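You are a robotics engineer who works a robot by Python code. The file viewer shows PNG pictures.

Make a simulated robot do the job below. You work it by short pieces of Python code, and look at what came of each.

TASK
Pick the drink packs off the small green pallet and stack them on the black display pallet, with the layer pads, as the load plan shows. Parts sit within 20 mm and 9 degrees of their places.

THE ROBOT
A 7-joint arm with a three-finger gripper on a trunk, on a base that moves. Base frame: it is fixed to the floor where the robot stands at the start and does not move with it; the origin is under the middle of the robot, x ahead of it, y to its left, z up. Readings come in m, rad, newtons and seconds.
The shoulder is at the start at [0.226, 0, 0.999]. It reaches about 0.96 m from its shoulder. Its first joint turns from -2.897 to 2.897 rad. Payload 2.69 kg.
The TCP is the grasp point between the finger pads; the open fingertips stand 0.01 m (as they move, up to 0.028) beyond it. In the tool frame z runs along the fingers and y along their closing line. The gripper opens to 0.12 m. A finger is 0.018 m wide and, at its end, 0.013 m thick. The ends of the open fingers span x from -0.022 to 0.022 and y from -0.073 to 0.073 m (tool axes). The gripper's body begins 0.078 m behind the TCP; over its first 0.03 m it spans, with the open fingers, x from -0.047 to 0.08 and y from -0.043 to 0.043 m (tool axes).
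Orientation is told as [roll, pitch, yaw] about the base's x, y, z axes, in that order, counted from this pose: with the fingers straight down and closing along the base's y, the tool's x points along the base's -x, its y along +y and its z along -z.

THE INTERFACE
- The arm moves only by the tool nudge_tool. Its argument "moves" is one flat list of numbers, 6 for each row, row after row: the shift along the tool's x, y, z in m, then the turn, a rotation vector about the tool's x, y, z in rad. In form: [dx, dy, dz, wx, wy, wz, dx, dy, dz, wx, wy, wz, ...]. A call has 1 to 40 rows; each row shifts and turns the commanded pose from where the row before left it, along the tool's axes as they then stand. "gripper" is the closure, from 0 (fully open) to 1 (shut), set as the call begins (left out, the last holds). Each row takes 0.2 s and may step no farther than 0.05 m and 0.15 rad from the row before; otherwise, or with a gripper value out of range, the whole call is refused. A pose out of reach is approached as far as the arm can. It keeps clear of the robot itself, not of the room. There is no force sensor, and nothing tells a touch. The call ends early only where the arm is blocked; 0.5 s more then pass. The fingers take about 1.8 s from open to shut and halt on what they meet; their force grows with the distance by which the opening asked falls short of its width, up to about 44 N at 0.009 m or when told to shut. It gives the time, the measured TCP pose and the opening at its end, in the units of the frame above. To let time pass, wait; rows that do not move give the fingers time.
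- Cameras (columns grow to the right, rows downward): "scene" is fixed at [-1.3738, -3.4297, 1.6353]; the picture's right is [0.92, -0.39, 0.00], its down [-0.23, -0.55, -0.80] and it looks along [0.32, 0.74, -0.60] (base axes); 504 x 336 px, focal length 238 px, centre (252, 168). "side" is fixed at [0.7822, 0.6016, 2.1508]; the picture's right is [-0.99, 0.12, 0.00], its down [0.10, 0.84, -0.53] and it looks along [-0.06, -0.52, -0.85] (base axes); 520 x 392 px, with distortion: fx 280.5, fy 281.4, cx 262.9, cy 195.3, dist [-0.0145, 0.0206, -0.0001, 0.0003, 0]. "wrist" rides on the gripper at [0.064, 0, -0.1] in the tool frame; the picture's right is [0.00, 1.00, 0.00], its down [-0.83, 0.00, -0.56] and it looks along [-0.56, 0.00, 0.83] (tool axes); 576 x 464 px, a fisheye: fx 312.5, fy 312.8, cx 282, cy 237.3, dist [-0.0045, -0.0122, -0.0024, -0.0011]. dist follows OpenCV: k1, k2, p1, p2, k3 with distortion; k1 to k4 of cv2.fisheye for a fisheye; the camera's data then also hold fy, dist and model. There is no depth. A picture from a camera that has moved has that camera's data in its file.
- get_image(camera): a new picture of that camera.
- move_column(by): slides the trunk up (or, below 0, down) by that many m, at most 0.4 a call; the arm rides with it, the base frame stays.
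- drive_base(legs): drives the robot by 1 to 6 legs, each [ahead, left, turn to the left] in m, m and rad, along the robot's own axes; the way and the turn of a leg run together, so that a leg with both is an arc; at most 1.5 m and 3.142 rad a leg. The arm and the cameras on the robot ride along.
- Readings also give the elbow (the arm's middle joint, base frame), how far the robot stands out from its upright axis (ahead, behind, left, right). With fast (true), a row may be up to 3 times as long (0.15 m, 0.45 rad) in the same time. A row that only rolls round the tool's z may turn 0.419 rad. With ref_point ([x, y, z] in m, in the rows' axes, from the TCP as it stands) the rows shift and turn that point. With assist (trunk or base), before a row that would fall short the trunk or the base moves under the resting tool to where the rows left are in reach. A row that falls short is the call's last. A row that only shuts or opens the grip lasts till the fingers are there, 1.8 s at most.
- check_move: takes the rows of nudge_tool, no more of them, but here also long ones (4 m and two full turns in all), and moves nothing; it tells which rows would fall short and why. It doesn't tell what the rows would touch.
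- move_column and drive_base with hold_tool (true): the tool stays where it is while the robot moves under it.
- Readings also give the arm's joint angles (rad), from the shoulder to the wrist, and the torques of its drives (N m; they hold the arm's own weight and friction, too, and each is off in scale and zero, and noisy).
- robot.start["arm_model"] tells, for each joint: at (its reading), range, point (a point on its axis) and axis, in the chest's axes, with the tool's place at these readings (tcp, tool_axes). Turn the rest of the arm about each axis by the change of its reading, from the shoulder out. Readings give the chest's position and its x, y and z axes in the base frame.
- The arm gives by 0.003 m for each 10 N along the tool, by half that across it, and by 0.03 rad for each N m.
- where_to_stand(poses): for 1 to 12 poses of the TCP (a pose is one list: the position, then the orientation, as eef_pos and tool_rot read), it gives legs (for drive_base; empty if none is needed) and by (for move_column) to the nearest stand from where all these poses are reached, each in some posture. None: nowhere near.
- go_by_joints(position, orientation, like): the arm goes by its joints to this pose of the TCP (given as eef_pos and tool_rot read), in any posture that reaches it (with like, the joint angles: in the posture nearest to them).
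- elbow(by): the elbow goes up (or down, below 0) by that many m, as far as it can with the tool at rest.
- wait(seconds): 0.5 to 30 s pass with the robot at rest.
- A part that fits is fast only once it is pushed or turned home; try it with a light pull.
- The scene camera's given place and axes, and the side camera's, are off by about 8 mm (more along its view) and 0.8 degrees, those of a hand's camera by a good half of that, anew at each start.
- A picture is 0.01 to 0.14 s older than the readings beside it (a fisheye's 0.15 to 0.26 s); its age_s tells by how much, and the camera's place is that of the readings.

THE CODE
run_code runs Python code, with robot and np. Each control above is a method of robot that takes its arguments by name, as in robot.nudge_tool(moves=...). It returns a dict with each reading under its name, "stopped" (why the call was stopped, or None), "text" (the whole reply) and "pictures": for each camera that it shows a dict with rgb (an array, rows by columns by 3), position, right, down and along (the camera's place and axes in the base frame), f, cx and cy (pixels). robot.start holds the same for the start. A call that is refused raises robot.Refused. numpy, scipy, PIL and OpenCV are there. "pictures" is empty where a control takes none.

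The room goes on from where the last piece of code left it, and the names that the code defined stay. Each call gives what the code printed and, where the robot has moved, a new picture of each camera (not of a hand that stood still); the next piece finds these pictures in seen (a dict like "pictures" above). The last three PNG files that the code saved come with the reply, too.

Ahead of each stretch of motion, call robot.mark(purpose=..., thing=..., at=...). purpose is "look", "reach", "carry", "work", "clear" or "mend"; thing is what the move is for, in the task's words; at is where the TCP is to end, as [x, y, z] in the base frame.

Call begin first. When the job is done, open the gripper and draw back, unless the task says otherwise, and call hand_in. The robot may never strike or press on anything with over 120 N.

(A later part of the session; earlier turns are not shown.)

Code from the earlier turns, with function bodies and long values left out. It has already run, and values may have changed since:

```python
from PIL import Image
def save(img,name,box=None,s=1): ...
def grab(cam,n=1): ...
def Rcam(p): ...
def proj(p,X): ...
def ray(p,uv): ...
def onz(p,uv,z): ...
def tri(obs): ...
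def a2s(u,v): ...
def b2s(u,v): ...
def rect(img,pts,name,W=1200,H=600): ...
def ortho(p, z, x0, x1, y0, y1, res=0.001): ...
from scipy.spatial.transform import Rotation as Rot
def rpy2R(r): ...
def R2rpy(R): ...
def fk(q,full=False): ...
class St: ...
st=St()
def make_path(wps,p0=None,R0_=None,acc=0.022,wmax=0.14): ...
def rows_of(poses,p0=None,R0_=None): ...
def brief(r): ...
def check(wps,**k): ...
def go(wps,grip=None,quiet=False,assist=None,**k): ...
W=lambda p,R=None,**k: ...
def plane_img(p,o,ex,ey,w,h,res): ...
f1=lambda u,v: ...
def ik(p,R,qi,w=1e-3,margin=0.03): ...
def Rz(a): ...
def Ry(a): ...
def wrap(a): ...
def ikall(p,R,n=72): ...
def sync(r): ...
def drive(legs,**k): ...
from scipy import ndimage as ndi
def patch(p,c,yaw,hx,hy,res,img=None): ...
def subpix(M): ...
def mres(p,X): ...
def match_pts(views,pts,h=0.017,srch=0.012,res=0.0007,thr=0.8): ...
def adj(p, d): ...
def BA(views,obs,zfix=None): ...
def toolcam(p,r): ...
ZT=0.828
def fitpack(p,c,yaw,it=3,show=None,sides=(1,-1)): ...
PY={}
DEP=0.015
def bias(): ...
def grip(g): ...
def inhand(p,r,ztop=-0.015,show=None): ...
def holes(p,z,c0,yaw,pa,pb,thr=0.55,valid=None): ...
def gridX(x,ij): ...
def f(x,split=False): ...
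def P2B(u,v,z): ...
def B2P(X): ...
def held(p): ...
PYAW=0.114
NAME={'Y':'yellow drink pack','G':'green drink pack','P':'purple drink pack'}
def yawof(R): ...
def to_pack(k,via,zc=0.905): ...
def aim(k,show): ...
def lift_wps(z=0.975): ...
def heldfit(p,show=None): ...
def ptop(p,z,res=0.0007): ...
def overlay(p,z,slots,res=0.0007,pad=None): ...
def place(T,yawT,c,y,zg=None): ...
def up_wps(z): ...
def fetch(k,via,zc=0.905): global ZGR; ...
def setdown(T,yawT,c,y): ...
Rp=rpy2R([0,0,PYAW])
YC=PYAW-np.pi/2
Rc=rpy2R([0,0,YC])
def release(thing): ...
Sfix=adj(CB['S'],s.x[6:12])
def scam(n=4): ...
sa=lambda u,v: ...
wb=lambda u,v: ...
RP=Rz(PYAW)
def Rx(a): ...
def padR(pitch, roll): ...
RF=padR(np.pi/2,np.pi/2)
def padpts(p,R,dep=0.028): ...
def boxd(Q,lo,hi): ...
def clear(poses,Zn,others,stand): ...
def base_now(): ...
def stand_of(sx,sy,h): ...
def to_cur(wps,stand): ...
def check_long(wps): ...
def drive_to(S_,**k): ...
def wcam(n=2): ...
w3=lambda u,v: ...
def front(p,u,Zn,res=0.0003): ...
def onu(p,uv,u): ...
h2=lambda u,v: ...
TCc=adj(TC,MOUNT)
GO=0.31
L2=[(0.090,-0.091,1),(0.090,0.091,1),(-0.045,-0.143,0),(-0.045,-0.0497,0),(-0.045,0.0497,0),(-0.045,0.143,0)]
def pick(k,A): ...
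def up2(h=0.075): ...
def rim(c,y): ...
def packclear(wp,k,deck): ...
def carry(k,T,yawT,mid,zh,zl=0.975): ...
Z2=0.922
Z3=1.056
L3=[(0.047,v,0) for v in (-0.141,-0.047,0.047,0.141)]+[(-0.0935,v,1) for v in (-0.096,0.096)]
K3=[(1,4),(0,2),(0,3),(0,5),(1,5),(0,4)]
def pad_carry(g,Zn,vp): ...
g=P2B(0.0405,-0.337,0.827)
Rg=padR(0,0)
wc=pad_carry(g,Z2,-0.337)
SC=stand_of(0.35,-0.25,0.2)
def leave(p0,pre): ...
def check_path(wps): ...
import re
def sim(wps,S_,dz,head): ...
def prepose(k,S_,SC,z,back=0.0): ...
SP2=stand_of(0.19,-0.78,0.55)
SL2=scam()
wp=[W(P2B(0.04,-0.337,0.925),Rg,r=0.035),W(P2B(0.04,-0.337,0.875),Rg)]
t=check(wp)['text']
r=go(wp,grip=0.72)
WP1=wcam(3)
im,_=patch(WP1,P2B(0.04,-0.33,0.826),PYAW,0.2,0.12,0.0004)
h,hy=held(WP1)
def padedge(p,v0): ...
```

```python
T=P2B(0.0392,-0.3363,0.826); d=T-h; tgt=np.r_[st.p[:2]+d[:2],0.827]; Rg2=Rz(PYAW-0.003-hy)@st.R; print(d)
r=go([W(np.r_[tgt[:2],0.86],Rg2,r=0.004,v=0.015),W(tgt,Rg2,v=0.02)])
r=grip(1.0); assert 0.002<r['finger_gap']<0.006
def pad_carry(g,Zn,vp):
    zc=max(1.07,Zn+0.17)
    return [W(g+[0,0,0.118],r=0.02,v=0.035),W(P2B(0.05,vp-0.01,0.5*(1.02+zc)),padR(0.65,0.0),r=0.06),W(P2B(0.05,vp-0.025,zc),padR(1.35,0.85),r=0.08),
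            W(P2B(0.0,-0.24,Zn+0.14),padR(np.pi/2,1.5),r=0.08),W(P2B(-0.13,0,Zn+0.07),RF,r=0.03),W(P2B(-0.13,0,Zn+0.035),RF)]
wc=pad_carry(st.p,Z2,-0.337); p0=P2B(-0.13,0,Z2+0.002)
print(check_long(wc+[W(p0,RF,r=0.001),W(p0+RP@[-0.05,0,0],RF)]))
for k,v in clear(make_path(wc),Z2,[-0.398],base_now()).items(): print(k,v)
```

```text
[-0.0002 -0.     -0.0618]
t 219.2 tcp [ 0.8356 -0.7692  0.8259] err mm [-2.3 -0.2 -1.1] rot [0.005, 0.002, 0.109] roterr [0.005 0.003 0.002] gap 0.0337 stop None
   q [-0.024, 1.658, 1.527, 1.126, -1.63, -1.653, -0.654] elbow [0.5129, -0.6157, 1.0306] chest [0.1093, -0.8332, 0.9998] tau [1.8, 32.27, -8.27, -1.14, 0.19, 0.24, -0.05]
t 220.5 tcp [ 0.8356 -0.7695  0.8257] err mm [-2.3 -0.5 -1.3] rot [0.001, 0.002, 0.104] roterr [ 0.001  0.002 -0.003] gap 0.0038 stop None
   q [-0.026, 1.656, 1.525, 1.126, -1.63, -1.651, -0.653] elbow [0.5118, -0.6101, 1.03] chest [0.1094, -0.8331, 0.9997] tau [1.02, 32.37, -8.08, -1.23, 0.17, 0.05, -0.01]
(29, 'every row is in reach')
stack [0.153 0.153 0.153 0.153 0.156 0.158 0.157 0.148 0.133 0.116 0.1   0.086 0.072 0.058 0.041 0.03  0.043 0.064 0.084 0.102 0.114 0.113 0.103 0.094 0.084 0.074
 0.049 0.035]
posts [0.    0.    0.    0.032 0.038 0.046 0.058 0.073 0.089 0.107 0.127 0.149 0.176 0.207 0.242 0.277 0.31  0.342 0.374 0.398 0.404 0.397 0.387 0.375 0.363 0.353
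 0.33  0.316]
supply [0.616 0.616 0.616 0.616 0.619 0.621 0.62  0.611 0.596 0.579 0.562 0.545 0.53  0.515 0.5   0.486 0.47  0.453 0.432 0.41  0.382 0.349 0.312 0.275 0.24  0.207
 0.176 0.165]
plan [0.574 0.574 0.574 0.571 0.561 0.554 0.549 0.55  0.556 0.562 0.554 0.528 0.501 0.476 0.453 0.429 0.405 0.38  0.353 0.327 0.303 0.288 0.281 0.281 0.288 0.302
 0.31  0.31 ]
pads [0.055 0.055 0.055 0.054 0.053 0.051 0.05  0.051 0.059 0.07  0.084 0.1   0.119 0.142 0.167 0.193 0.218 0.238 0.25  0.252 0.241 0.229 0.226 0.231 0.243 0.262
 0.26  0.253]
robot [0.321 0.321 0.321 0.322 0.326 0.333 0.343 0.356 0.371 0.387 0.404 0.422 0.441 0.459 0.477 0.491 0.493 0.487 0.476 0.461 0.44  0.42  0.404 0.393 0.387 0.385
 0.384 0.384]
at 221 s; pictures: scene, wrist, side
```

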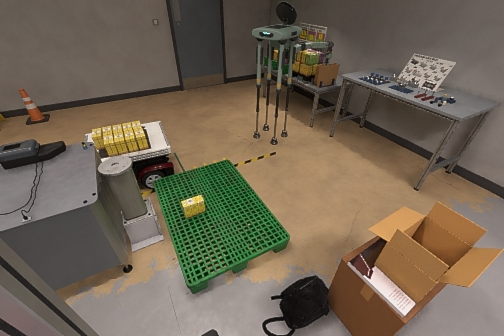

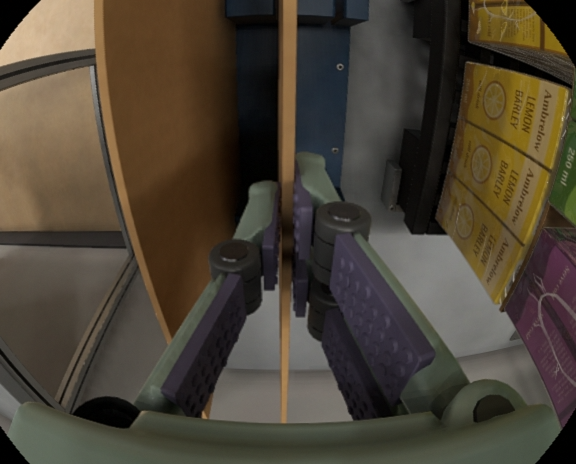

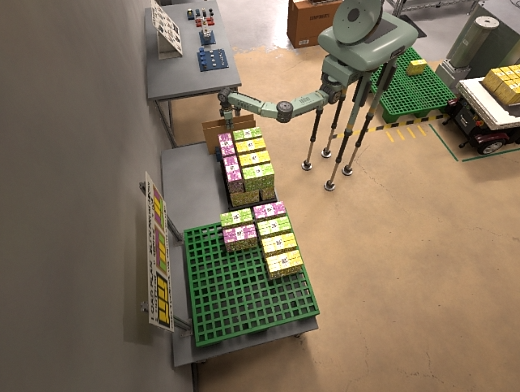

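```python
def pad_carry(g,Zn,vp):
    zc=max(1.07,Zn+0.175)
    return [W(g+[0,0,0.118],r=0.02,v=0.035),W(P2B(0.05,vp-0.015,0.5*(1.02+zc)),padR(0.65,0.0),r=0.06),W(P2B(0.05,vp-0.045,zc),padR(1.35,0.9),r=0.08),
            W(P2B(0.0,-0.25,Zn+0.14),padR(np.pi/2,1.5),r=0.08),W(P2B(-0.13,0,Zn+0.07),RF,r=0.03),W(P2B(-0.13,0,Zn+0.035),RF)]
wc=pad_carry(st.p,Z2,-0.337); n,t=check_long(wc+[W(p0,RF,r=0.001),W(p0+RP@[-0.05,0,0],RF)]); assert 'every' in t,t
cl=clear(make_path(wc),Z2,[-0.398],base_now()); print({k:v[3:-1].min() for k,v in cl.items()}); assert cl['stack'][:-1].min()>0.04
robot.mark(purpose='carry',thing='layer pad',at=list(map(float,p0)))
r=go(wc)
WP3=wcam(3); SP3=scam()
save(WP3['rgb'],'a.png',None,2)
Image.fromarray(overlay(SP3,Z2+0.035,[],pad=(0.13,0.175))).save('b.png')
def tcp_by_cam(p):
    Rt=Rcam(p).T@Rcam(TCc); e=p['position']-Rt@TCc['position']; print('tcp by cam',B2P(e), 'thumb',B2P(e+Rt@[0.003,0,0.02]),'rot err',Rot.from_matrix(Rt@RF.T).as_rotvec()@RP); return e,Rt
tcp_by_cam(WP3)
Image.fromarray(front(WP3,-0.1275,Z2,0.00015)).save('c.png')
```

```text
{'stack': np.float64(0.045), 'posts': np.float64(0.033), 'supply': np.float64(0.177), 'plan': np.float64(0.282), 'pads': np.float64(0.046), 'robot': np.float64(0.322)}
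t 226.5 tcp [ 0.6291 -0.4519  0.9561] err mm [-1.7  1.6 -0.9] rot [1.567, 0.004, -1.455] roterr [0.004 0.004 0.002] gap 0.0038 stop None
   q [-1.564, 1.531, 1.674, 2.276, 0.271, -0.278, -0.178] elbow [0.0335, -0.4586, 0.9772] chest [0.109, -0.8348, 0.996] tau [2.73, 18.78, -10.01, -0.17, 0.71, -0.48, -0.03]
tcp by cam [-0.1318  0.0007  0.9558] thumb [-0.1118  0.0037  0.9558] rot err [0.0044 0.0016 0.0003]
at 227 s; pictures: scene, wrist, side, a.png, b.png, c.png
```

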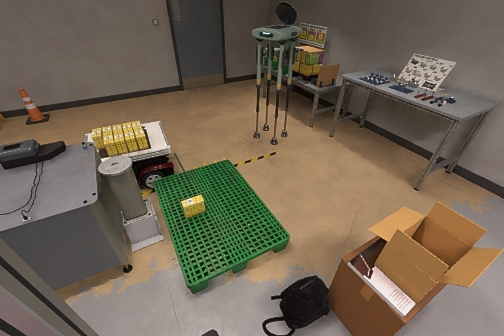

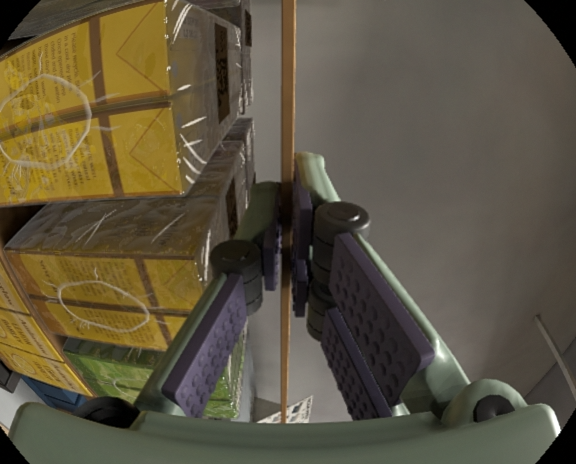

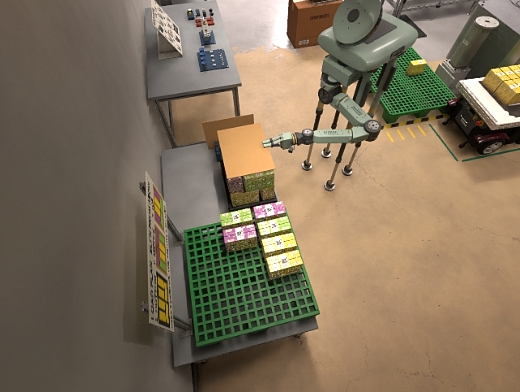

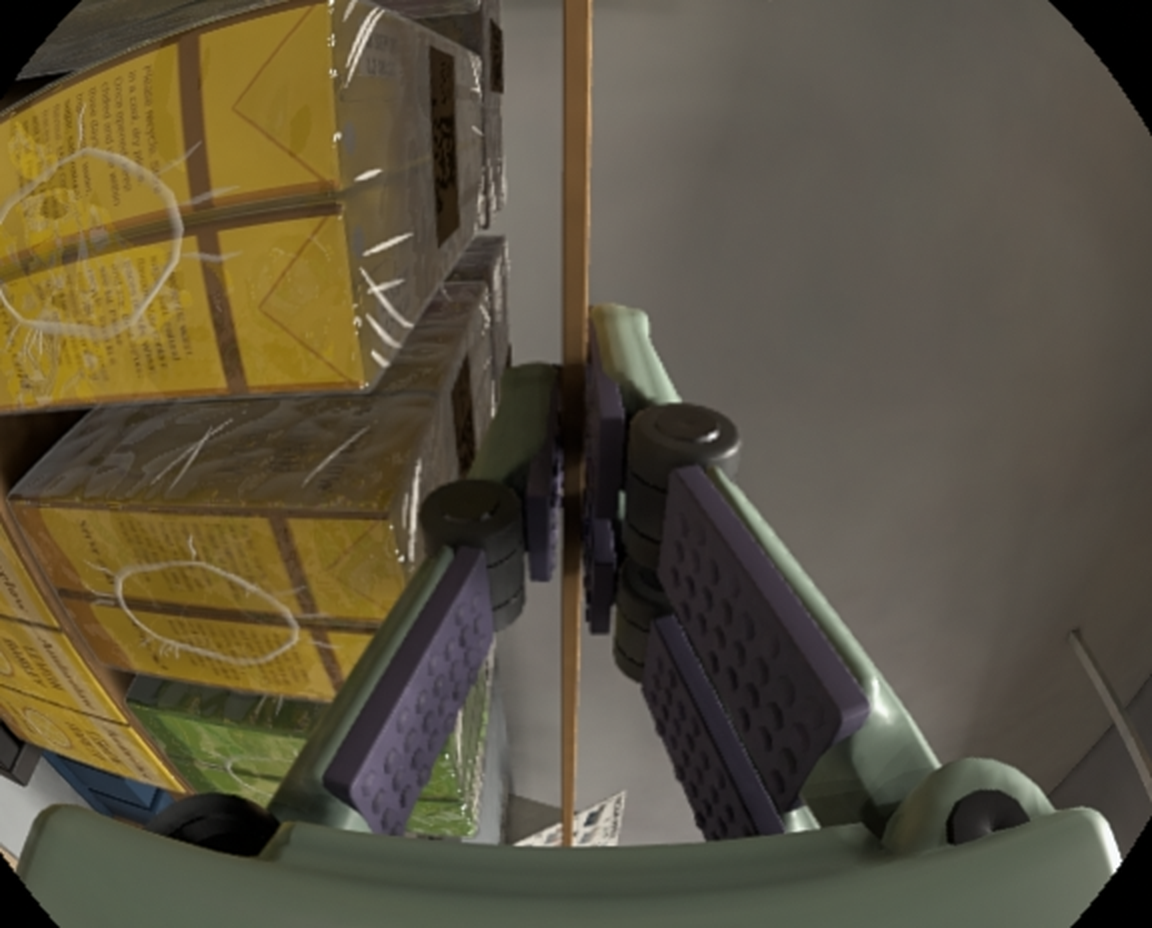

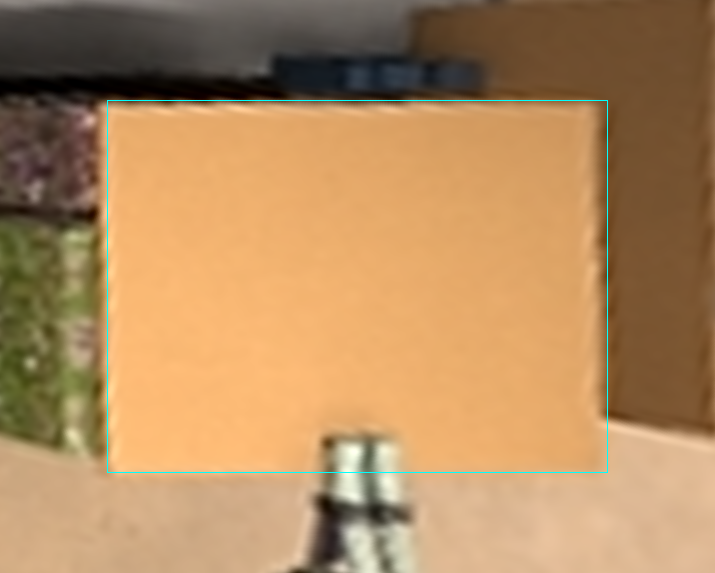

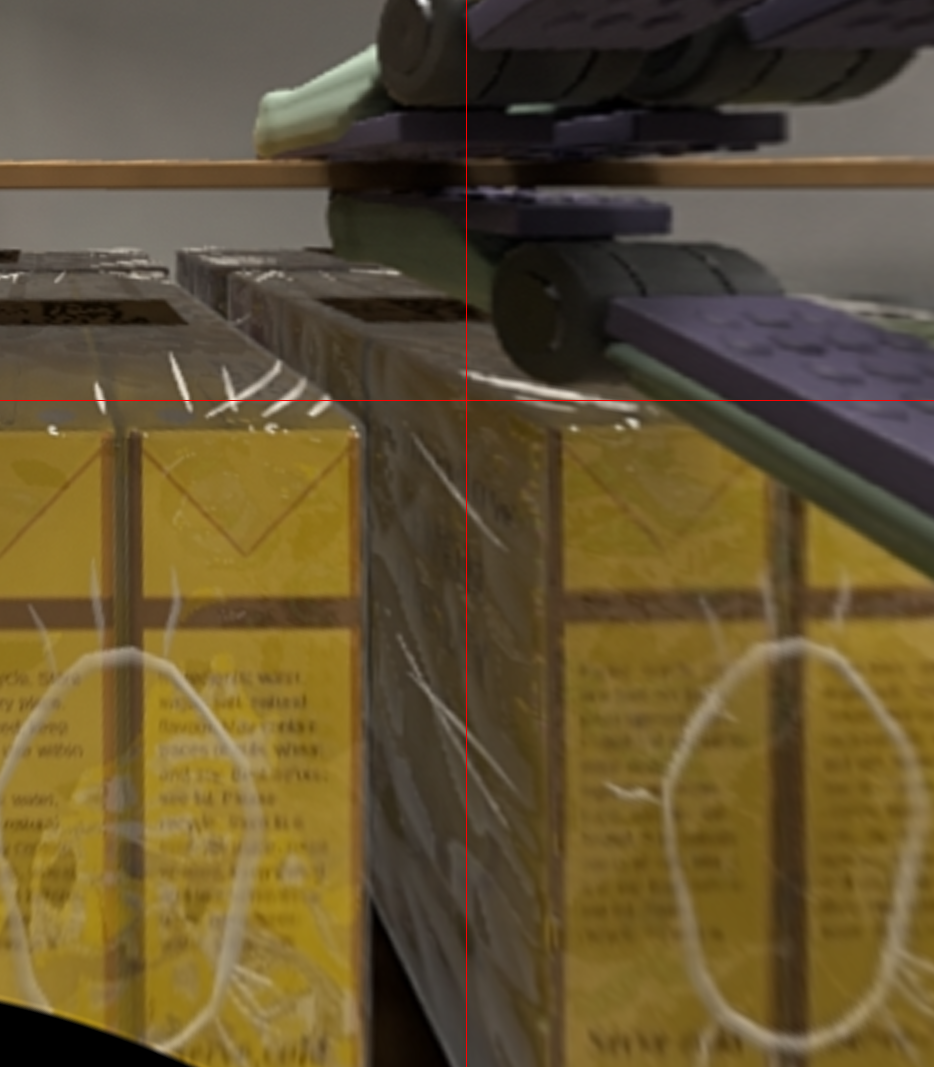

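```python
tgt=st.p+RP@[0.0015,-0.0015,-0.0345]
r=go([W(np.r_[tgt[:2],st.p[2]-0.008],r=0.003,v=0.012),W(tgt,v=0.01)])
WP4=wcam(2); tcp_by_cam(WP4); Image.fromarray(front(WP4,-0.1275,Z2,0.00015)).save('b.png')
```

```text
t 227.7 tcp [ 0.6316 -0.4538  0.9253] err mm [-0.9  1.   2.8] rot [1.58, 0.0, -1.455] roterr [ 0.001 -0.009  0.002] gap 0.0038 stop None
   q [-1.562, 1.426, 1.728, 2.26, 0.342, -0.272, -0.134] elbow [0.0375, -0.4601, 0.9388] chest [0.1085, -0.8352, 0.9964] tau [1.7, 16.77, -3.62, -0.01, -0.11, 0.74, 0.04]
tcp by cam [-0.1303 -0.0012  0.9255] thumb [-0.1103  0.0018  0.9257] rot err [ 0.0022 -0.0112  0.002 ]
at 228 s; pictures: scene, wrist, side, b.png
```

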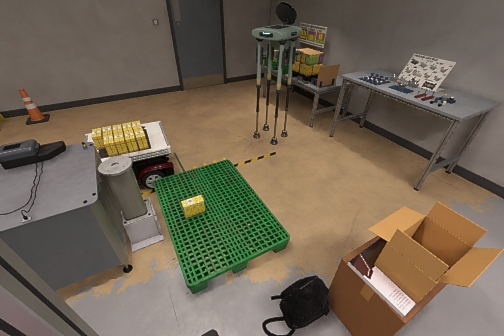

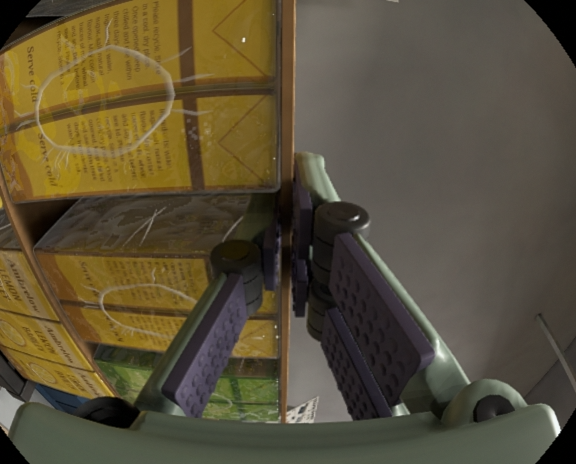

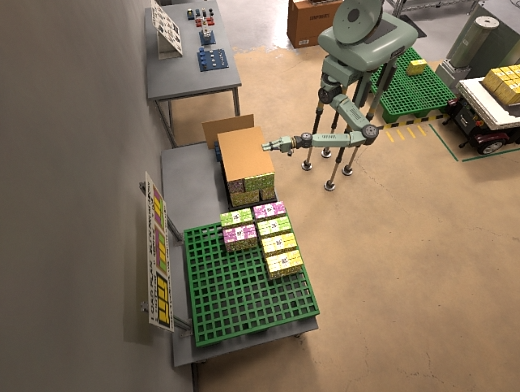

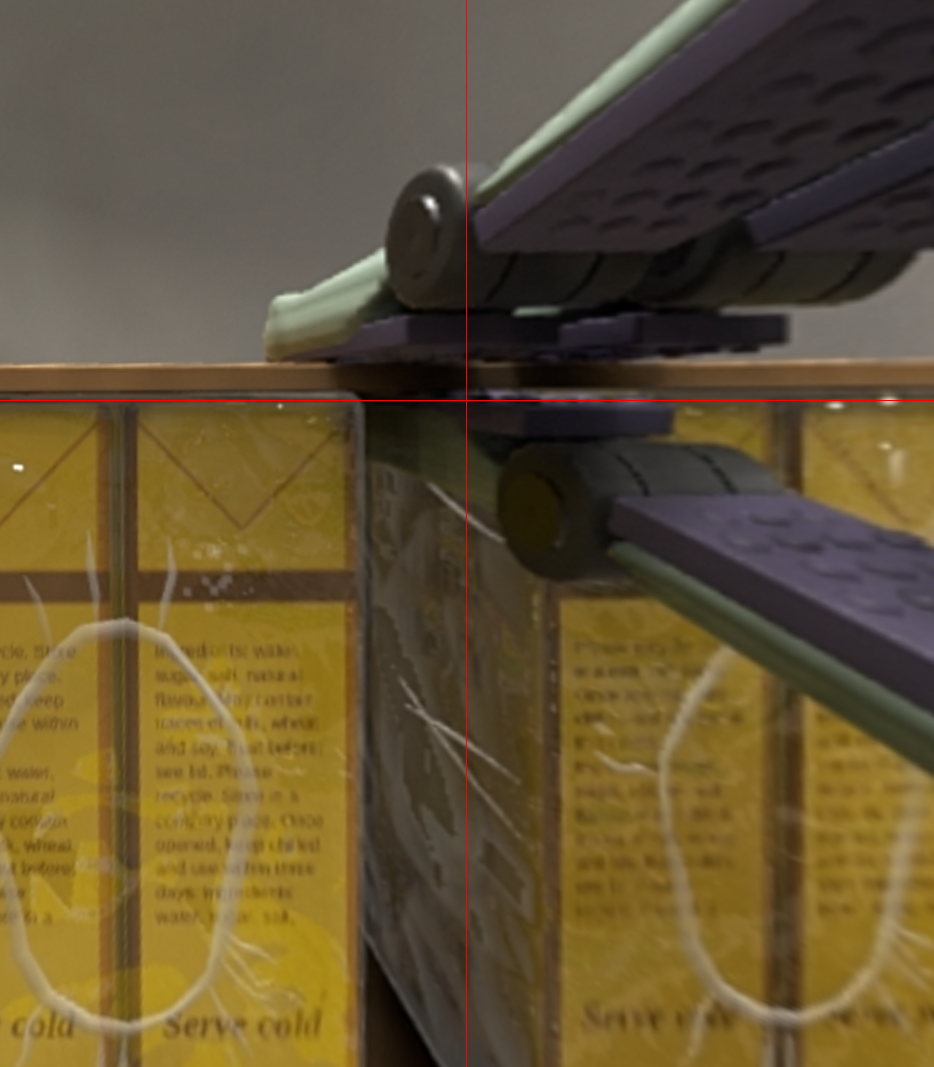

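```python
p0=st.p.copy()
w1=[W(p0+RP@[-0.05,0,0],v=0.02)]
t=check(w1)['text']; assert 'every' in t,t
robot.mark(purpose='clear',thing='layer pad',at=list(map(float,w1[0]['p'])))
grip(0.82); go(w1)
SP5=scam(); Image.fromarray(overlay(SP5,Z2+0.004,[],pad=(0.13,0.175))).save('a.png')
pre=prepose((1,4),base_now(),SC,1.01); print(B2P(pre['p']))
opts={}
for nm,w2 in {'a':[W(p0+RP@[-0.05,0.02,0.05],r=0.012),W(p0+RP@[-0.02,0.05,0.085],padR(1.1,1.1),r=0.04),pre],'b':leave(p0,pre),
   'c':[W(p0+RP@[-0.05,0.02,0.05],r=0.012),pre]}.items():
    opts[nm]=w2; print(nm,check(w2)['text'][:150]); print(np.round([np.r_[B2P(p+R[:,2]*0.028)] for p,R in make_path(w2)],3)[:7])
```

```text
t 228.5 tcp [ 0.6315 -0.455   0.9218] err mm [-1.  -0.2 -0.7] rot [1.568, -0.004, -1.456] roterr [-0.004  0.002  0.001] gap 0.0221 stop None
   q [-1.562, 1.435, 1.733, 2.262, 0.335, -0.274, -0.136] elbow [0.04, -0.4587, 0.9443] chest [0.109, -0.8348, 0.996] tau [2.3, 18.49, -9.43, 0.67, 0.62, -0.25, -0.03]
t 229.7 tcp [ 0.5827 -0.4608  0.9215] err mm [-0.1 -0.3 -1. ] rot [1.569, -0.003, -1.453] roterr [-0.003  0.001  0.004] gap 0.0221 stop None
   q [-1.726, 1.428, 1.754, 2.356, 0.349, -0.204, -0.126] elbow [-0.0095, -0.4883, 0.9387] chest [0.1089, -0.8349, 0.9961] tau [1.97, 15.95, -8.58, 0.58, 0.67, -0.08, 0.01]
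[-0.1962  0.0898  1.01  ]
a every row is in reach
[[-0.15   0.005  0.938]
 [-0.149  0.018  0.97 ]
 [-0.143  0.027  0.978]
 [-0.137  0.033  0.983]
 [-0.133  0.039  0.986]
 [-0.133  0.045  0.988]
 [-0.134  0.051  0.989]]
b every row is in reach
[[-0.15   0.006  0.937]
 [-0.146  0.022  0.971]
 [-0.104  0.022  0.991]
 [-0.066  0.021  1.007]
 [-0.059  0.025  1.011]
 [-0.061  0.031  1.011]
 [-0.068  0.037  1.009]]
c every row is in reach
[[-0.15   0.004  0.937]
 [-0.151  0.017  0.967]
 [-0.152  0.026  0.972]
 [-0.153  0.032  0.973]
 [-0.155  0.038  0.973]
 [-0.157  0.044  0.973]
 [-0.16   0.049  0.973]]
at 230 s; pictures: scene, wrist, side, a.png
```

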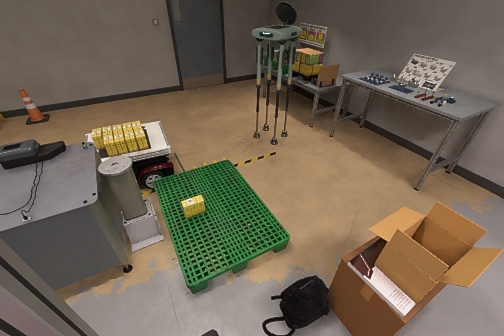

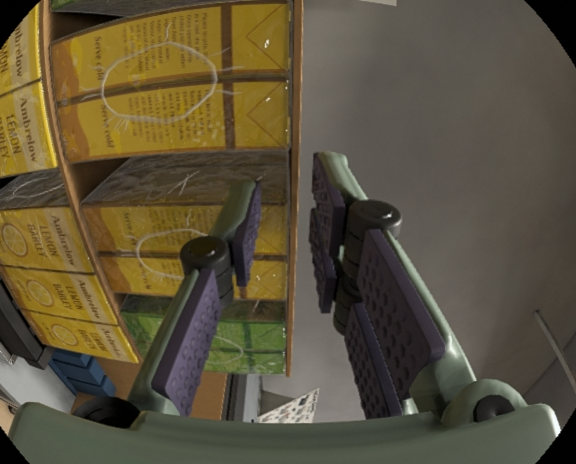

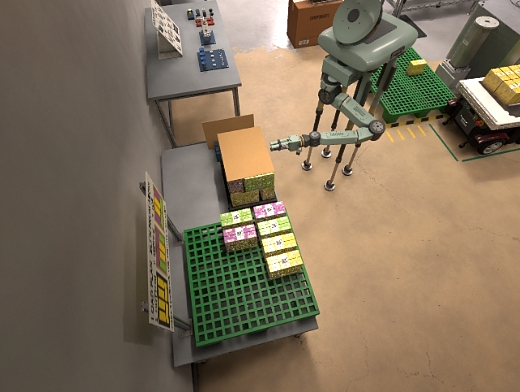

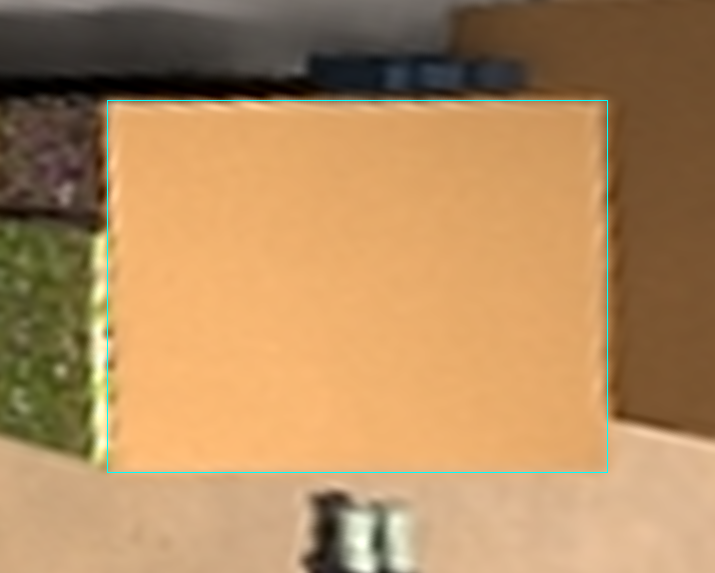

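```python
c,y=PY[(1,4)]
robot.mark(purpose='reach',thing=NAME['P'],at=[float(c[0]),float(c[1]),ZT-DEP])
go(opts['c'],grip=GO)
r=drive_to(SC); sync(r)
placed=[]
fetch((1,4),[],zc=0.92)
u,v,cr=L3[0]; T=P2B(u,v,Z3)
mid=[W([0.815,-0.13,1.085],Rp,r=0.06),W(P2B(u,v+0.03,1.09),Rp,r=0.02)]
wp=lift_wps(0.99)+mid+[W([T[0],T[1],1.07],Rp)]
print(packclear(wp,(1,4),Z2+0.004),check(wp)['text'])
```

```text
t 234.7 tcp [ 0.5546 -0.3717  1.0094] err mm [-0.2  0.1 -0.6] rot [-0.003, -0.002, 0.458] roterr [-0.002 -0.003  0.002] gap 0.0828 stop None
   q [-1.04, 1.937, 1.34, 1.384, -1.904, -1.85, -0.33] elbow [0.2182, -0.4457, 1.1338] chest [0.1087, -0.8358, 0.9986] tau [1.83, 26.45, -8.31, -2.69, 0.01, -0.02, 0.01]
t 239.4 tcp [0.8328 0.0093 1.0092] err mm [-0.4 -1.5 -0.2] rot [0.0, -0.002, 0.097] roterr [-0.    -0.002  0.001] gap 0.0828 stop None
   q [-1.042, 1.936, 1.34, 1.384, -1.902, -1.848, -0.33] elbow [0.4885, 0.0579, 1.138] chest [0.2523, -0.2665, 0.9979] tau [1.62, 26.84, -8.1, -2.57, 0.21, 0.2, -0.03]
   base [0.1313, -0.2911, 0.198] [0.9802, 0.1981, 0.0001]
pack (1, 4) [0.8309 0.0073 0.828 ] 0.097 0.229 shift [  0.6  -0.7 -53.1] dyaw 0.0 prior diff [-1.2  0.3  0. ]
t 243.9 tcp [0.8311 0.006  0.8139] err mm [-1.8 -0.4 -0.1] rot [-0.002, -0.002, 0.099] roterr [-0.002 -0.002  0.002] gap 0.0749 stop None
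   q [-1.101, 1.679, 1.543, 1.623, -1.682, -1.59, -0.424] elbow [0.4804, 0.089, 1.0377] chest [0.2518, -0.266, 0.9982] tau [2.83, 25.28, -8.57, -1.27, -0.21, 0.23, 0.0]
[16 16 16 16 26 61 87 92 60 44 44 45 45 46 46 47 47 36 28] every row is in reach
at 244 s; pictures: scene, wrist, side
```

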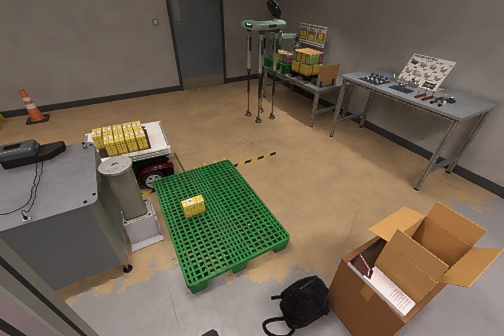

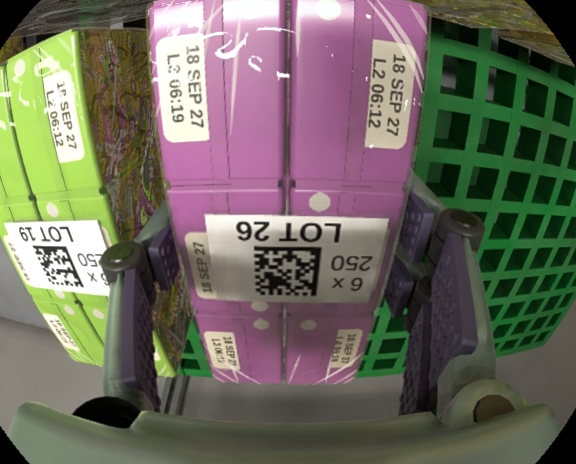

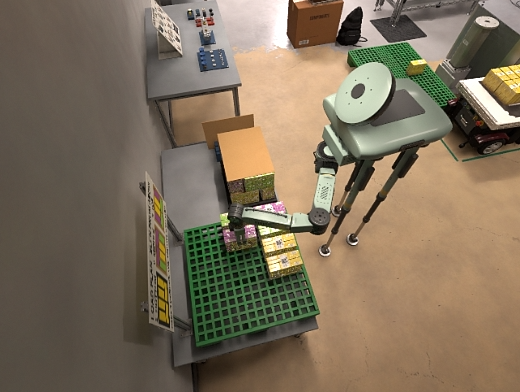

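```python
p,c,y=carry((1,4),T,PYAW,mid,1.07,zl=0.99)
Image.fromarray(overlay(p,Z2+0.004,L3,pad=(0.13,0.175))).save('a.png')
p=setdown(T,PYAW,c,y)
```

```text
clear [16 16 16 16 26 61 87 92 60 44 44 45 45 46 46 47 47 36 28]
t 248.2 tcp [ 0.8218 -0.5729  1.0704] err mm [-0.9  0.5  0.4] rot [-0.003, 0.005, 0.111] roterr [-0.004  0.005 -0.003] gap 0.0749 stop None
   q [0.175, 2.063, 1.421, 1.103, -1.97, -1.906, -1.299] elbow [0.667, -0.2695, 1.175] chest [0.2529, -0.2655, 1.0012] tau [1.88, 39.66, -11.96, -3.96, -0.15, 0.17, 0.02]
in hand [2.8 1.4 0. ] 0.002 0.218
held [ 0.0485 -0.1392  1.0857] 0.0
t 249.2 tcp [ 0.8206 -0.575   1.0426] err mm [-0.9  0.4  2.7] rot [-0.003, -0.002, 0.112] roterr [-0.003 -0.002 -0.002] gap 0.0749 stop None
   q [0.147, 2.035, 1.438, 1.183, -1.965, -1.852, -1.332] elbow [0.6714, -0.2627, 1.1657] chest [0.2525, -0.2653, 0.9991] tau [2.24, 35.79, -12.0, -4.12, -0.42, 0.17, 0.03]
tau2 39.66 -> 35.79
in hand [2.8 1.4 0. ] 0.004 0.221
set [ 0.0468 -0.1412  1.0574] 0.002
at 249 s; pictures: scene, wrist, side, a.png
```

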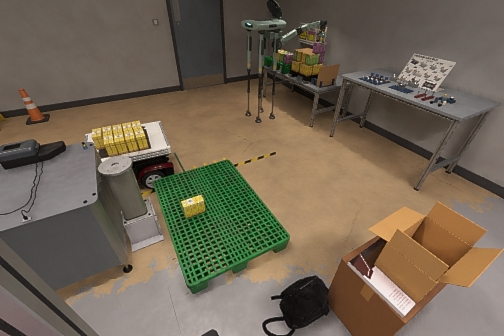

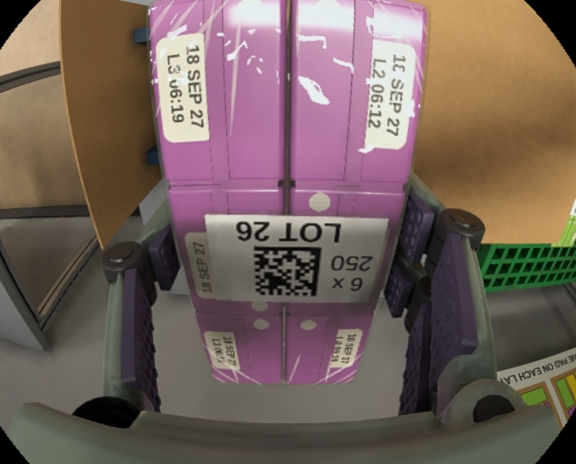

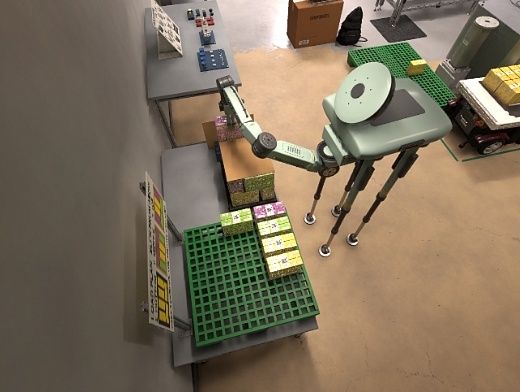

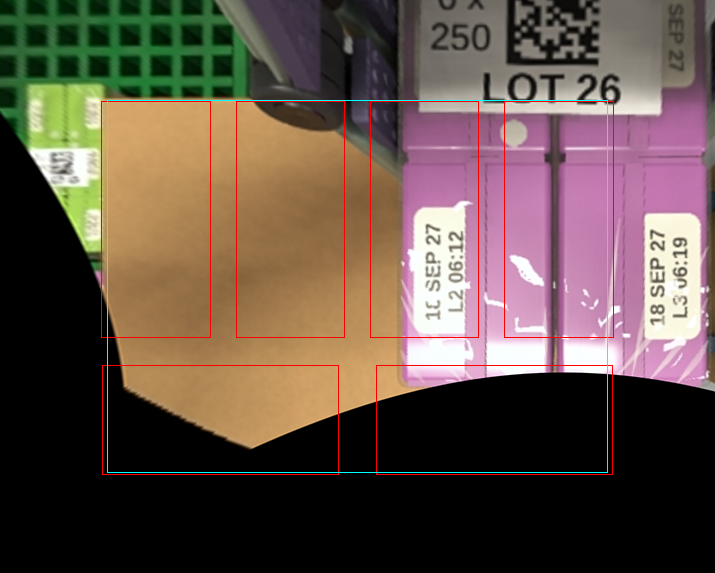

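```python
Z3=1.0565
def up3(): return [W(st.p+[0,0,0.045],v=0.025,r=0.005),W(st.p+[0,0,0.066],r=0.014),W(st.p+RP@[-0.01,0.12,0.062],r=0.05)]
release(NAME['P'])
fetch((0,2),up3(),zc=0.92)
u,v,cr=L3[1]; T=P2B(u,v,Z3)
mid=[W([0.735,-0.10,1.085],Rp,r=0.08),W(P2B(u,v+0.035,1.095),Rp,r=0.02)]
p,c,y=carry((0,2),T,PYAW,mid,1.087,zl=0.99)
Image.fromarray(overlay(p,Z3,L3,pad=(0.13,0.175))).save('a.png')
p=setdown(T,PYAW,c,y)
for sl in L3[0:2]:
    cc,yy,ss=fitpack(p,P2B(sl[0],sl[1],Z3),PYAW); print(B2P(cc),round(yy-PYAW,3),ss)
```

```text
t 249.8 tcp [ 0.8203 -0.5739  1.0421] err mm [-1.2  1.5  2.2] rot [-0.003, -0.002, 0.112] roterr [-0.003 -0.002 -0.002] gap 0.0783 stop None
   q [0.147, 2.033, 1.435, 1.185, -1.963, -1.852, -1.333] elbow [0.6709, -0.2632, 1.1613] chest [0.252, -0.265, 0.9993] tau [2.1, 27.56, -7.13, -2.87, 0.0, 0.03, 0.03]
pack (0, 2) [0.6291 0.1764 0.828 ] 0.141 0.285 shift [  1.7   0.8 -53.7] dyaw 0.005 prior diff [0.3 0.8 0. ]
t 256.9 tcp [0.6298 0.1784 0.8142] err mm [-0.6  1.9  0.2] rot [-0.003, 0.002, 0.145] roterr [-0.003  0.002 -0.001] gap 0.0752 stop None
   q [-1.676, 1.665, 1.51, 1.768, -1.679, -1.613, -0.042] elbow [0.2759, 0.1068, 1.0302] chest [0.2528, -0.2651, 0.9964] tau [1.78, 25.14, -9.42, -1.61, 0.23, 0.02, 0.01]
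clear [ 18  18  18  18  30  58  72  87 102 116 118  78  49  46  47  48  50  51  32  18]
t 261.5 tcp [ 0.8135 -0.4794  1.087 ] err mm [1.5 0.6 0. ] rot [-0.005, 0.001, 0.11] roterr [-0.005  0.    -0.004] gap 0.0752 stop None
   q [-0.124, 2.108, 1.325, 1.337, -2.066, -1.895, -1.276] elbow [0.6481, -0.1819, 1.19] chest [0.2522, -0.266, 1.0001] tau [1.49, 33.57, -12.59, -5.32, -0.04, 0.02, 0.01]
in hand [2.  0.9 0. ] -0.006 0.261
held [ 0.0475 -0.0453  1.1013] -0.009
t 263.3 tcp [ 0.8107 -0.4817  1.0419] err mm [-1.   0.1  1.2] rot [-0.002, 0.003, 0.119] roterr [-0.002  0.003 -0.004] gap 0.0752 stop None
   q [-0.155, 2.051, 1.347, 1.449, -2.04, -1.824, -1.33] elbow [0.657, -0.1686, 1.1737] chest [0.2523, -0.2661, 0.9996] tau [1.5, 32.82, -12.93, -4.77, 0.01, 0.18, 0.02]
tau2 33.57 -> 32.82
in hand [2.  0.9 0. ] -0.006 0.255
set [ 0.0453 -0.0465  1.0574] -0.001
[ 0.0458 -0.1414  1.0565] 0.0 0.176
[ 0.0458 -0.0466  1.0565] 0.0 0.252
at 263 s; pictures: scene, wrist, side, a.png
```

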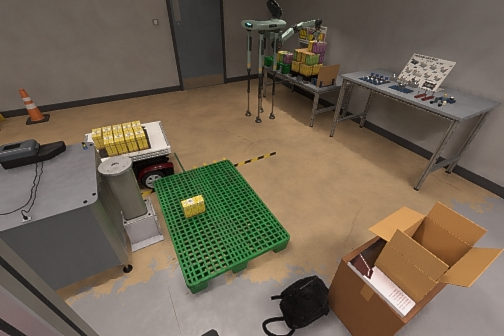

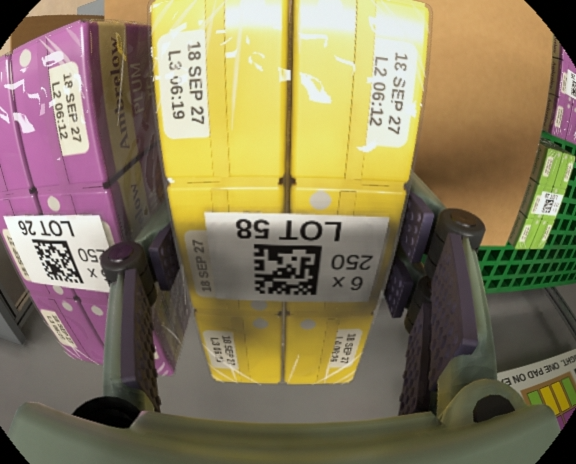

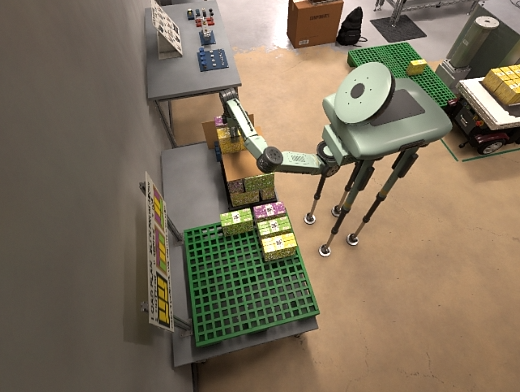

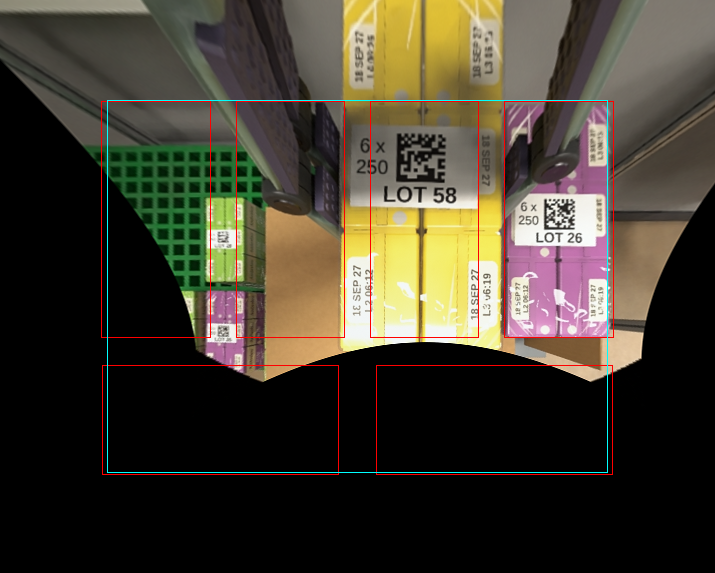

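```python
release(NAME['Y'])
fetch((0,3),up3(),zc=0.92)
u,v,cr=L3[2]; T=P2B(u,v+0.0005,Z3-0.001)
mid=[W([0.735,-0.11,1.085],Rp,r=0.07),W(P2B(u,v+0.035,1.095),Rp,r=0.02)]
p,c,y=carry((0,3),T,PYAW,mid,1.087,zl=0.99)
Image.fromarray(overlay(p,Z3,L3,pad=(0.13,0.175))).save('a.png')
p=setdown(T,PYAW,c,y)
for sl in L3[1:3]:
    cc,yy,ss=fitpack(p,P2B(sl[0],sl[1],Z3),PYAW); print(B2P(cc),round(yy-PYAW,3),ss)
```

```text
t 264.6 tcp [ 0.8107 -0.4818  1.0417] err mm [-1.  0.  1.] rot [-0.002, 0.003, 0.119] roterr [-0.002  0.003 -0.004] gap 0.0782 stop None
   q [-0.154, 2.049, 1.349, 1.445, -2.039, -1.822, -1.328] elbow [0.6599, -0.1663, 1.1727] chest [0.2521, -0.2663, 0.9998] tau [2.3, 24.08, -7.74, -3.45, 0.07, 0.1, -0.01]
pack (0, 3) [0.6408 0.0818 0.828 ] 0.105 0.294 shift [  2.4   1.1 -53.9] dyaw -0.002 prior diff [1.4 1.5 0. ]
t 270.7 tcp [0.6408 0.082  0.8128] err mm [-0.8  0.4 -1.2] rot [-0.003, 0.002, 0.105] roterr [-0.003  0.002 -0.008] gap 0.0748 stop None
   q [-1.663, 1.655, 1.487, 2.023, -1.688, -1.609, -0.272] elbow [0.2816, 0.109, 1.0302] chest [0.2512, -0.2654, 0.9972] tau [1.27, 22.47, -9.17, -2.31, 1.13, 0.33, -0.01]
clear [ 20  20  20  20  26  56  75  94 112 103  68  48  48  50  52  32  19]
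t 275.3 tcp [ 0.7998 -0.3849  1.0893] err mm [-1.5  1.3  2.3] rot [-0.003, 0.003, 0.109] roterr [-0.003  0.003 -0.005] gap 0.0748 stop None
   q [-0.405, 2.1, 1.222, 1.513, -2.114, -1.897, -1.206] elbow [0.617, -0.1, 1.1923] chest [0.2523, -0.2663, 0.9989] tau [1.7, 28.86, -12.62, -5.3, 0.14, 0.09, -0.03]
in hand [2.8 0.8 0. ] 0.0 0.245
held [0.0483 0.0492 1.1035] -0.003
t 276.4 tcp [ 0.7993 -0.3847  1.0423] err mm [-0.9  3.3  4. ] rot [0.0, 0.001, 0.116] roterr [-0.     0.001 -0.001] gap 0.0748 stop None
   q [-0.433, 2.042, 1.258, 1.625, -2.079, -1.82, -1.25] elbow [0.6246, -0.0856, 1.1709] chest [0.2525, -0.266, 0.9979] tau [2.01, 26.05, -11.87, -5.16, 0.59, 0.62, 0.0]
tau2 28.86 -> 26.05
in hand [2.8 0.8 0. ] 0.0 0.25
set [0.0472 0.0483 1.0553] 0.002
[ 0.0462 -0.0458  1.0565] 0.0 0.163
[0.0466 0.0484 1.0565] 0.004 0.253
at 276 s; pictures: scene, wrist, side, a.png
```

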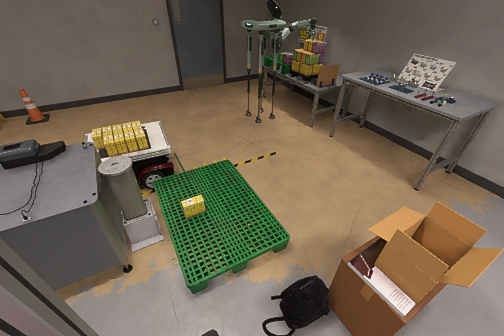

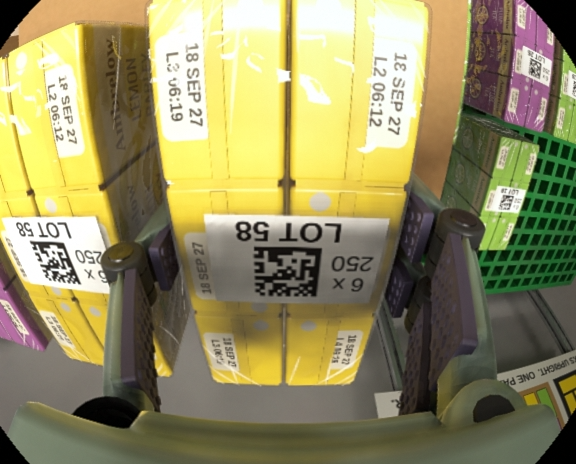

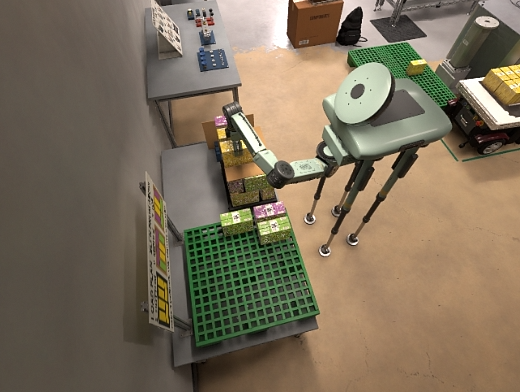

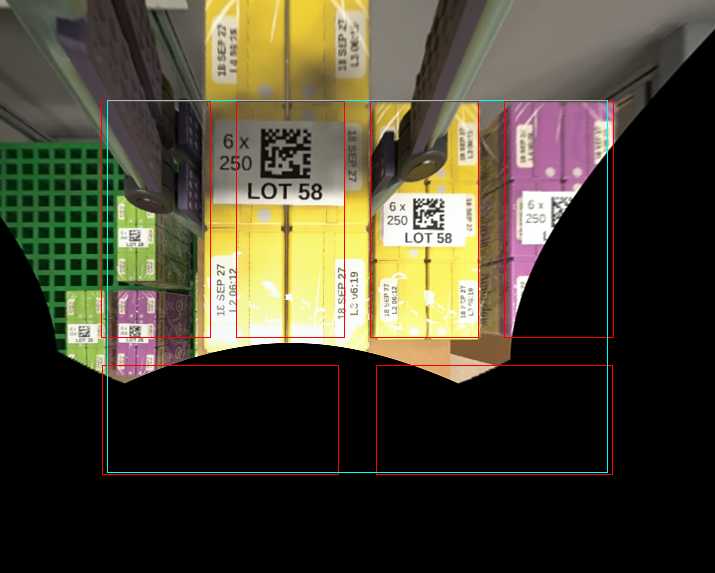

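```python
release(NAME['Y'])
fetch((0,5),up3()+[W(P2B(-0.02,0.30,1.05),r=0.05)],zc=0.93)
u,v,cr=L3[3]; T=P2B(u,v+0.001,Z3-0.0005)
mid=[W(P2B(-0.03,0.30,1.085),Rp,r=0.04),W(P2B(u,v+0.03,1.095),Rp,r=0.02)]
p,c,y=carry((0,5),T,PYAW,mid,1.087,zl=0.99)
Image.fromarray(overlay(p,Z3,L3,pad=(0.13,0.175))).save('a.png')
p=setdown(T,PYAW,c,y)
for sl in L3[2:4]:
    cc,yy,ss=fitpack(p,P2B(sl[0],sl[1],Z3),PYAW); print(B2P(cc),round(yy-PYAW,3),ss)
```

```text
t 277.7 tcp [ 0.7992 -0.3854  1.0395] err mm [-1.   2.6  1.2] rot [-0.002, 0.001, 0.116] roterr [-0.002  0.001 -0.001] gap 0.0785 stop None
   q [-0.433, 2.037, 1.26, 1.627, -2.073, -1.819, -1.251] elbow [0.6253, -0.0866, 1.1668] chest [0.252, -0.2659, 0.9979] tau [2.31, 21.7, -7.84, -3.81, 0.09, 0.07, 0.0]
pack (0, 5) [ 0.6637 -0.1092  0.828 ] 0.1 0.257 shift [  2.5  -0.2 -54.8] dyaw -0.002 prior diff [0.7 0.9 0. ]
t 283.3 tcp [ 0.664  -0.1089  0.8154] err mm [-1.5  1.2  1.4] rot [0.001, 0.001, 0.093] roterr [ 0.001  0.001 -0.005] gap 0.0748 stop None
   q [-1.391, 1.676, 1.454, 2.337, -1.728, -1.583, -0.846] elbow [0.3771, 0.1095, 1.0394] chest [0.2523, -0.2652, 0.9983] tau [1.83, 18.56, -7.56, -1.83, 0.24, -0.03, 0.01]
clear [12 12 12 12 22 63 81 60 49 50 31 18]
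t 286.6 tcp [ 0.7901 -0.2899  1.0876] err mm [-0.4  2.4  0.6] rot [-0.002, 0.003, 0.109] roterr [-0.002  0.003 -0.005] gap 0.0748 stop None
   q [-0.677, 2.103, 1.171, 1.618, -2.155, -1.885, -1.058] elbow [0.5693, -0.0324, 1.1956] chest [0.2534, -0.2648, 0.9976] tau [2.92, 27.09, -12.85, -5.99, -0.16, -0.01, -0.03]
in hand [0.8 1.4 0. ] 0.004 0.191
held [0.0474 0.1449 1.101 ] 0.001
t 287.8 tcp [ 0.79   -0.2929  1.0425] err mm [-0.5  2.4  1.1] rot [-0.002, 0.002, 0.109] roterr [-0.002  0.002 -0.004] gap 0.0748 stop None
   q [-0.693, 2.047, 1.211, 1.723, -2.115, -1.812, -1.096] elbow [0.5748, -0.0223, 1.1741] chest [0.2534, -0.2648, 0.9977] tau [1.75, 25.1, -12.84, -5.83, 0.19, -0.03, 0.01]
tau2 27.09 -> 25.1
in hand [0.8 1.4 0. ] 0.004 0.188
set [0.0449 0.1423 1.0572] 0.001
[0.0442 0.0512 1.0565] 0.006 0.132
[0.045  0.1422 1.0565] 0.0 0.186
at 288 s; pictures: scene, wrist, side, a.png
```

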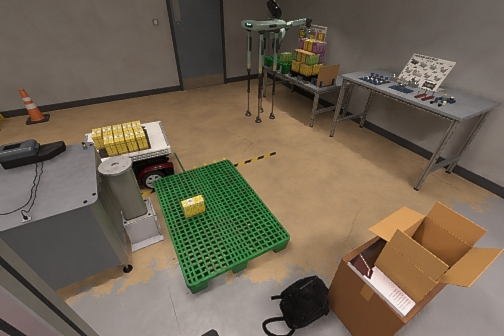

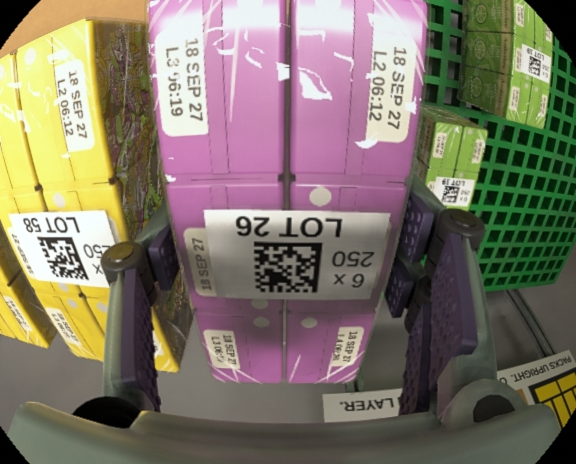

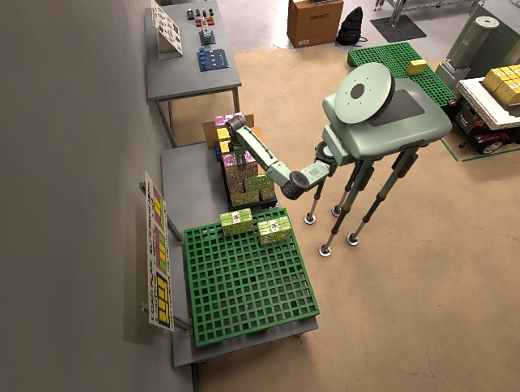

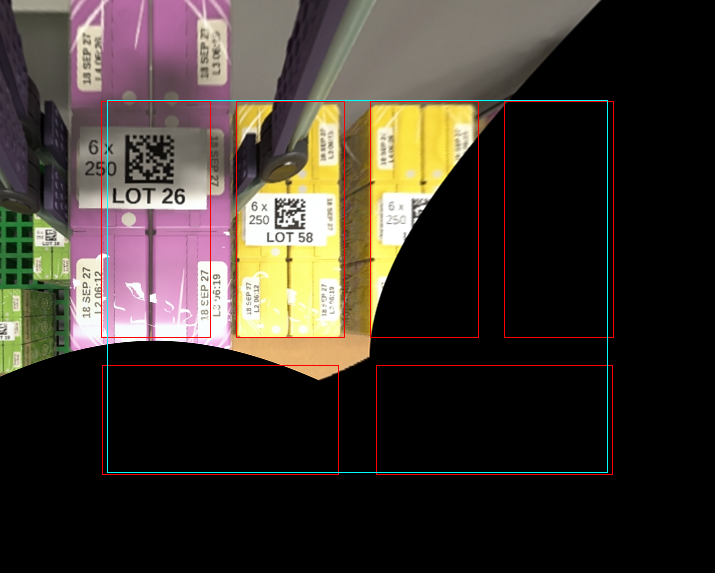

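```python
release(NAME['P'])
fetch((1,5),up3()+[W(P2B(0.09,0.32,1.05),r=0.05)],zc=0.93)
u,v,cr=L3[4]; T=P2B(u-0.001,v,Z3-0.001)
mid=[W(P2B(-0.06,0.34,1.075),rpy2R([0,0,YC+0.35]),r=0.04),W(P2B(-0.125,0.25,1.09),Rc,r=0.04),W(P2B(-0.12,v+0.015,1.092),Rc,r=0.02)]
wp=lift_wps(0.975)+mid+[W([T[0],T[1],1.087],Rc)]
print(packclear(wp,(1,5),Z2+0.004),check(wp)['text'])
```

```text
t 288.4 tcp [ 0.7879 -0.2929  1.0434] err mm [-2.6  2.4  2. ] rot [-0.004, -0.001, 0.113] roterr [-0.004 -0.001 -0.   ] gap 0.0781 stop None
   q [-0.693, 2.046, 1.208, 1.723, -2.114, -1.815, -1.098] elbow [0.5748, -0.0223, 1.1741] chest [0.2515, -0.2658, 0.999] tau [3.2, 20.2, -8.45, -3.7, -0.34, 1.06, 0.01]
pack (1, 5) [ 0.8452 -0.0882  0.828 ] 0.123 0.142 shift [  3.2  -1.3 -54.5] dyaw 0.011 prior diff [ 2.  -0.3  0. ]
t 294.0 tcp [ 0.8468 -0.0888  0.8144] err mm [0.3 0.1 0.4] rot [0.0, 0.004, 0.125] roterr [-0.     0.004 -0.001] gap 0.0752 stop None
   q [-0.972, 1.676, 1.531, 1.719, -1.682, -1.597, -0.675] elbow [0.5218, 0.0686, 1.0338] chest [0.2517, -0.265, 0.9966] tau [2.57, 25.5, -9.37, -1.4, -0.09, 0.14, -0.01]
[29 29 29 28 32 46 56 67 73 68 66 65 62 50 29 35 48 49 48 48 47 46 33 21] every row is in reach
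at 294 s; pictures: scene, wrist, side
```

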